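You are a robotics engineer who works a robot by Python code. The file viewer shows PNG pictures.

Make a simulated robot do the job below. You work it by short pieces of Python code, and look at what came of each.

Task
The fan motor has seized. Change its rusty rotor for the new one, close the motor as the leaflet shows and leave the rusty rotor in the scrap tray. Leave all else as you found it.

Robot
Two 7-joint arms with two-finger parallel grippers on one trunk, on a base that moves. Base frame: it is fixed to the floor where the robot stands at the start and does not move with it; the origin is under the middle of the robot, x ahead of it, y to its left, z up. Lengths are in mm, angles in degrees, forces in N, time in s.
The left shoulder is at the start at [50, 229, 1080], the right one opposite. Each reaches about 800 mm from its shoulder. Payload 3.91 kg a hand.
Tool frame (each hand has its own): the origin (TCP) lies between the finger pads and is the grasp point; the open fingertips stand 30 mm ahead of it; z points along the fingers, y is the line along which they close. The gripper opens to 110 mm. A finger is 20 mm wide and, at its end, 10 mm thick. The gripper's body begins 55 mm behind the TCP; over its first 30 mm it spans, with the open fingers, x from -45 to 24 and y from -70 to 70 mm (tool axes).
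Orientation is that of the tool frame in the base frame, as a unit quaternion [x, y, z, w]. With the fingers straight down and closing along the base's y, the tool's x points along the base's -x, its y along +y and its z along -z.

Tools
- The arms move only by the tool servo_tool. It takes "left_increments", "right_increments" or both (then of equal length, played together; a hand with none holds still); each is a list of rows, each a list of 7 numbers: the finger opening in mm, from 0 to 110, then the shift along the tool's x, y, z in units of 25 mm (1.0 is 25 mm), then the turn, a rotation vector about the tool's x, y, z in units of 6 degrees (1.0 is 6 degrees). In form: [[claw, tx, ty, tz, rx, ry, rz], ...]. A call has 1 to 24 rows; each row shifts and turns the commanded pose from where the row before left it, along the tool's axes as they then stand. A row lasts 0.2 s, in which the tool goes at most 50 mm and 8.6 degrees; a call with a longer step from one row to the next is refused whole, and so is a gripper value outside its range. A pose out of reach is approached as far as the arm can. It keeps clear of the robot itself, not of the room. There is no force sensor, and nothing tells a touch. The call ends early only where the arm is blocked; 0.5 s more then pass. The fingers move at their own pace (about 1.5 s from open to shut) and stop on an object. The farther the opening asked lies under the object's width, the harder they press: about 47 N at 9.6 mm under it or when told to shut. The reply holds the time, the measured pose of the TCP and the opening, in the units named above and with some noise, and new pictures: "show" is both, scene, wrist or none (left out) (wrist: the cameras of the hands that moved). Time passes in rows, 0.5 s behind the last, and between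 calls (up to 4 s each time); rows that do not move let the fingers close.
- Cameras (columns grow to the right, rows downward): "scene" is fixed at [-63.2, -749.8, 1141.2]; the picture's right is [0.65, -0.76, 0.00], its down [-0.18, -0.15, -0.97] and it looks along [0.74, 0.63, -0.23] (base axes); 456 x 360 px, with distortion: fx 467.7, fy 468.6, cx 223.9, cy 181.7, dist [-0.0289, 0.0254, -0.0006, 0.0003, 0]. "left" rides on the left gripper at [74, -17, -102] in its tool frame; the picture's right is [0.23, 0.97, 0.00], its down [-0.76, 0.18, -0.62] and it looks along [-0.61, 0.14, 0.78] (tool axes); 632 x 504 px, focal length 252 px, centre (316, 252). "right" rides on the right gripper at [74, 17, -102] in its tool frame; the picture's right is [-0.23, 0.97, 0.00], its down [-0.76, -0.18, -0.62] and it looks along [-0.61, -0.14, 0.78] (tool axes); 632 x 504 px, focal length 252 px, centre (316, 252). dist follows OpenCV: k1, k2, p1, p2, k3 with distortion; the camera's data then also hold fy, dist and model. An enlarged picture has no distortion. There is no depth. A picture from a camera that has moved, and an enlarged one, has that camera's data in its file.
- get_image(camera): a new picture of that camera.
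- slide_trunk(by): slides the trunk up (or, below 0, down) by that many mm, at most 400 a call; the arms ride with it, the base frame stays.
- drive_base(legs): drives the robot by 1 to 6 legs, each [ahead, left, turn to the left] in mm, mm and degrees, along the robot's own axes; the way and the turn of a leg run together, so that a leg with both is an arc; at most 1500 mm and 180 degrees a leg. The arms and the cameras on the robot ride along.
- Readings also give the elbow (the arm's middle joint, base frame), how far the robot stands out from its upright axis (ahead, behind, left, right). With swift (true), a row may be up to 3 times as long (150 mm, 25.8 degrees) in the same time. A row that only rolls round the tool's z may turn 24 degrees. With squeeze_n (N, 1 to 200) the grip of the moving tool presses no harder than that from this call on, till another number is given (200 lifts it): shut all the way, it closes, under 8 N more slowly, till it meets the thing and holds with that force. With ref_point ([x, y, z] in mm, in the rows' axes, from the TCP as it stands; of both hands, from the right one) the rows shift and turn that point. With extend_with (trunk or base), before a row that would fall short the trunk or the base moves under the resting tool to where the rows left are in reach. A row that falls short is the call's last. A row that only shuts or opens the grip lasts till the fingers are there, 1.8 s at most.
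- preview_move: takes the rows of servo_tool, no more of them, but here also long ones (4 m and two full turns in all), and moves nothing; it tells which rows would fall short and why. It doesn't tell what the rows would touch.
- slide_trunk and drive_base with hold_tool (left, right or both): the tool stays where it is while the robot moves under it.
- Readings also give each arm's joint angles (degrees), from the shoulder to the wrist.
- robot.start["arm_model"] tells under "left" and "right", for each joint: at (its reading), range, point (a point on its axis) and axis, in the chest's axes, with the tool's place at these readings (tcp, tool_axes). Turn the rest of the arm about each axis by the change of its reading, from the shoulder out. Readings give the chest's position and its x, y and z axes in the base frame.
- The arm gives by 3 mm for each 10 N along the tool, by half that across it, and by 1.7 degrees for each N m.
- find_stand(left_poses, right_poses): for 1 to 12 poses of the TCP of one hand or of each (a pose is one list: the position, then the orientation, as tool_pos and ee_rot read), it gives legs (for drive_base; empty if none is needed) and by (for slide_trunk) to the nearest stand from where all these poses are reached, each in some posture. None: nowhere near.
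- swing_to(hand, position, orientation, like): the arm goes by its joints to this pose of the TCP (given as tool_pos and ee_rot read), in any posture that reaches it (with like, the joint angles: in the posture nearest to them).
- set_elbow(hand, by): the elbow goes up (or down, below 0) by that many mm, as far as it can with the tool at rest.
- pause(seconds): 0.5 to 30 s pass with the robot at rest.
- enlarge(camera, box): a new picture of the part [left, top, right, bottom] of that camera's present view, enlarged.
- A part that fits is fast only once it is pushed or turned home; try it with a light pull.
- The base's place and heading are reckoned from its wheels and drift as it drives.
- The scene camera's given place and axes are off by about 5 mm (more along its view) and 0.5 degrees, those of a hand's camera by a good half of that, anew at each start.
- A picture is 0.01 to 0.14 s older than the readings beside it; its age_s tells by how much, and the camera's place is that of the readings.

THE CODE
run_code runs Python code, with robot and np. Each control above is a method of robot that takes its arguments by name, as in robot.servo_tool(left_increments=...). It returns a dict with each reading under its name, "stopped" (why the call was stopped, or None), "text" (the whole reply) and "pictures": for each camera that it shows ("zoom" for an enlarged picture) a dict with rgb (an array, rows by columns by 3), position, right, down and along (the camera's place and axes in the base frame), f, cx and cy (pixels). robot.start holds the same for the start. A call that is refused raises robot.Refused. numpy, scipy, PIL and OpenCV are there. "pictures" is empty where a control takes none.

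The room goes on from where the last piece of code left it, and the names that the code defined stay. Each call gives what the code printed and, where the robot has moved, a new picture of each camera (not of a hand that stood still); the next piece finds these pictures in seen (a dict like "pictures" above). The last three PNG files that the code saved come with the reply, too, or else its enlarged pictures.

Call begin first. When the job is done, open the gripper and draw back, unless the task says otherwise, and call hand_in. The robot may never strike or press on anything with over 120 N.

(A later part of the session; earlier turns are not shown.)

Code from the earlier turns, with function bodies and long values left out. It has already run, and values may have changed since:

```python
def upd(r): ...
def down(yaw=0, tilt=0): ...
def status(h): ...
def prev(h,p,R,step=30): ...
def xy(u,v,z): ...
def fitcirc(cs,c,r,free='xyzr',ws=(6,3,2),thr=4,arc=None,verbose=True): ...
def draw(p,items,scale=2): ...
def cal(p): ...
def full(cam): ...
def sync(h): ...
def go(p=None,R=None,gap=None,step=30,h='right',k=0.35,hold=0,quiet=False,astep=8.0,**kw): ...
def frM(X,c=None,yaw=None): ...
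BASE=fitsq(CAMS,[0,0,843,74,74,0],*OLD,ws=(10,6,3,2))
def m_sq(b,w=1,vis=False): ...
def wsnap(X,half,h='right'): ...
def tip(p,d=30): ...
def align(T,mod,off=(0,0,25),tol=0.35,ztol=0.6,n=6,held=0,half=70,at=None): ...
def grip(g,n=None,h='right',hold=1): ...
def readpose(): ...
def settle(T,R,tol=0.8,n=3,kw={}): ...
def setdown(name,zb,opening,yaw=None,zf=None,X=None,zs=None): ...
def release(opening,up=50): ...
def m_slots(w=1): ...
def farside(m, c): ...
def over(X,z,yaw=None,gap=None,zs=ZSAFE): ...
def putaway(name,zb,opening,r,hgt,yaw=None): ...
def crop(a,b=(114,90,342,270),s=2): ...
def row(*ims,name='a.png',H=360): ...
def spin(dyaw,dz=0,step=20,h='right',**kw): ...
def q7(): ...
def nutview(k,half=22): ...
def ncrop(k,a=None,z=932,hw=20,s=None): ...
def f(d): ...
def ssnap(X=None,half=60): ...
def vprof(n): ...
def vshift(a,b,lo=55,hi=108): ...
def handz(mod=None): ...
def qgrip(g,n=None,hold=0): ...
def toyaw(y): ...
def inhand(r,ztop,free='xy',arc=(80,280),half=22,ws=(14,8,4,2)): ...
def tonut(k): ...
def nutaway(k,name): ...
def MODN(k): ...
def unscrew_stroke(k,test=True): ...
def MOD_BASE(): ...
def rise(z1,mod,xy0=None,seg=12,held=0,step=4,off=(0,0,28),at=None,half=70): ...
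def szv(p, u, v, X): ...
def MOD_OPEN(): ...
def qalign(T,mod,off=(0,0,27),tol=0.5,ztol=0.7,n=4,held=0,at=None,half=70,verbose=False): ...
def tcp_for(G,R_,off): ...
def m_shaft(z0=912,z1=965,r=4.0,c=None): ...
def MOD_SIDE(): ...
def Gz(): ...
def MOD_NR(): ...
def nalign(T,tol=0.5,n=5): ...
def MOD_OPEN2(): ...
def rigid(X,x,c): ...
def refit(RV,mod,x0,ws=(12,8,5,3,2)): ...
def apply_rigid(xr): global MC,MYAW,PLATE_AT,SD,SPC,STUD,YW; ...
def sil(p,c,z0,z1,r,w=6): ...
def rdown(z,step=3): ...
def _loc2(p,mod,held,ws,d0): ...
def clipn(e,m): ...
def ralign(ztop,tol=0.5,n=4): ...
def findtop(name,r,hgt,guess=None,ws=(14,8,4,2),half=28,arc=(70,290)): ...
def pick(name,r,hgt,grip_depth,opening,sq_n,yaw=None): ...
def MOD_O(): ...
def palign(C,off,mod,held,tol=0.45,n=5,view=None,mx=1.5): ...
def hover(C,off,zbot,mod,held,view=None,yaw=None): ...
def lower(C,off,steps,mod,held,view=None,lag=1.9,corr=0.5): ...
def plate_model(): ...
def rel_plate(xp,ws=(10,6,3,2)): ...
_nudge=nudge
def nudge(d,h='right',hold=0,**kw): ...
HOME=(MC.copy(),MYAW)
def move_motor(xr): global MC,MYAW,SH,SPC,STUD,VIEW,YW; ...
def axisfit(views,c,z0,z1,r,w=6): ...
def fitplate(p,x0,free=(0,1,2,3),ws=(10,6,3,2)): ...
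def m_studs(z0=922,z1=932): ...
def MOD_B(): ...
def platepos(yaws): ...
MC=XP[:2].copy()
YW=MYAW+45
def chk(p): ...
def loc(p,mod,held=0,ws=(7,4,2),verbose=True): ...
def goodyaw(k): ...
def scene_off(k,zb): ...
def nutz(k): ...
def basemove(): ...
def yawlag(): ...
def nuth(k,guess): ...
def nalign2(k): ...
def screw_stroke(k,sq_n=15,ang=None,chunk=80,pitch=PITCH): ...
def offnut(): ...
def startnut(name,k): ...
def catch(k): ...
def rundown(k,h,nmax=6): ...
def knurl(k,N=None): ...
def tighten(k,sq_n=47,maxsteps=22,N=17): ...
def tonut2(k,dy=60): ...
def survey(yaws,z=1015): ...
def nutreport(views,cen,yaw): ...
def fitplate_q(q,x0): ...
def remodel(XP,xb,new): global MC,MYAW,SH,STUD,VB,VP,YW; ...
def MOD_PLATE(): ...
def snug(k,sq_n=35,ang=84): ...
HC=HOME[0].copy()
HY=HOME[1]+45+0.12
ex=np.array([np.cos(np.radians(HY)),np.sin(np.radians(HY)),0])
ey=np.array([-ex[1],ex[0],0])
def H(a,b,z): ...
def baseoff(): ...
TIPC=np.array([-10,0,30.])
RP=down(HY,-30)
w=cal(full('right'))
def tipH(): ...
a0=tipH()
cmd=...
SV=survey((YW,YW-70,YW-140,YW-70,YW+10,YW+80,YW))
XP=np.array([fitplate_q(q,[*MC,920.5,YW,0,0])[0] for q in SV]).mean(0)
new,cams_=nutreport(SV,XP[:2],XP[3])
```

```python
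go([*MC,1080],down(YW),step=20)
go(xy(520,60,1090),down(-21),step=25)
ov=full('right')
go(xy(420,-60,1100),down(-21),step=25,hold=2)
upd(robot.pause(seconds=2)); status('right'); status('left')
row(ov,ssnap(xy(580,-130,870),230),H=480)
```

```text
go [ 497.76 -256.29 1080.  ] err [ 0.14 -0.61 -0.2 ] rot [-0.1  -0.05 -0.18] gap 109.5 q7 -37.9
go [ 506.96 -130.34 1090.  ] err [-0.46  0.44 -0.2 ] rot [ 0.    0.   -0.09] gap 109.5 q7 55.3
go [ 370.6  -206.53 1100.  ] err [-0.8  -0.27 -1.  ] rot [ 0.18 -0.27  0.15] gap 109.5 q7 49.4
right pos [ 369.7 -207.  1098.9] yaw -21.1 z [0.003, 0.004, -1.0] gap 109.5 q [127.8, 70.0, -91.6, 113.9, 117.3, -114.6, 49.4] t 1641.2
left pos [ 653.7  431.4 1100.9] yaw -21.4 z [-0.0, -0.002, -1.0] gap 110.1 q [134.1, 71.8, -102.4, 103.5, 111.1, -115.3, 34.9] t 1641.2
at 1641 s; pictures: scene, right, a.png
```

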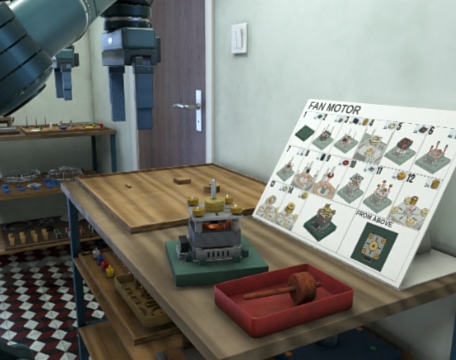

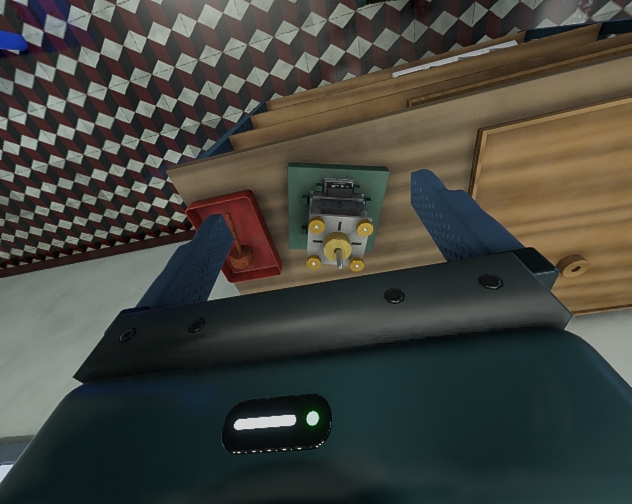

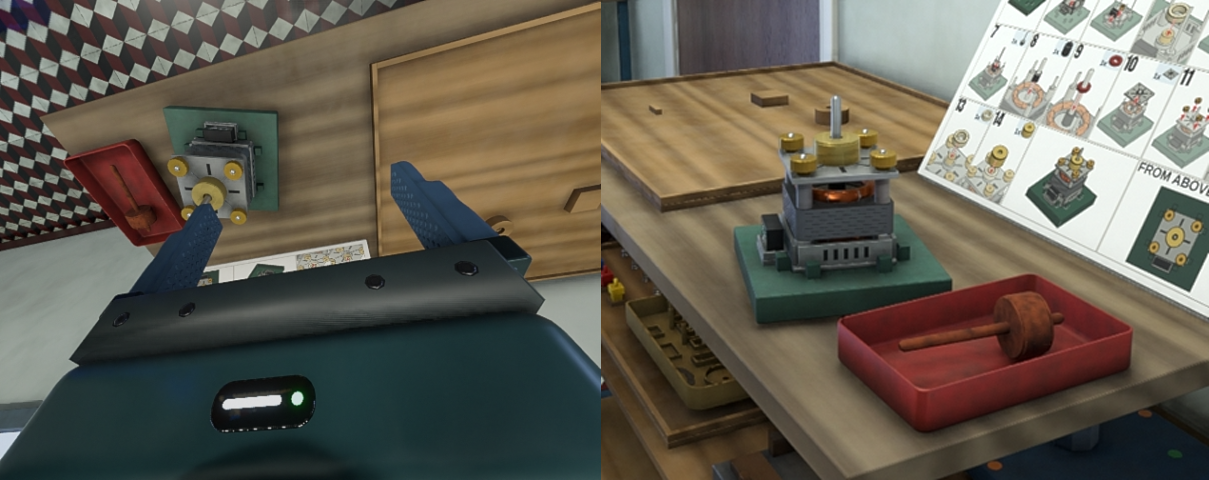

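Request:
hand_in()

```text
Handed in.
```

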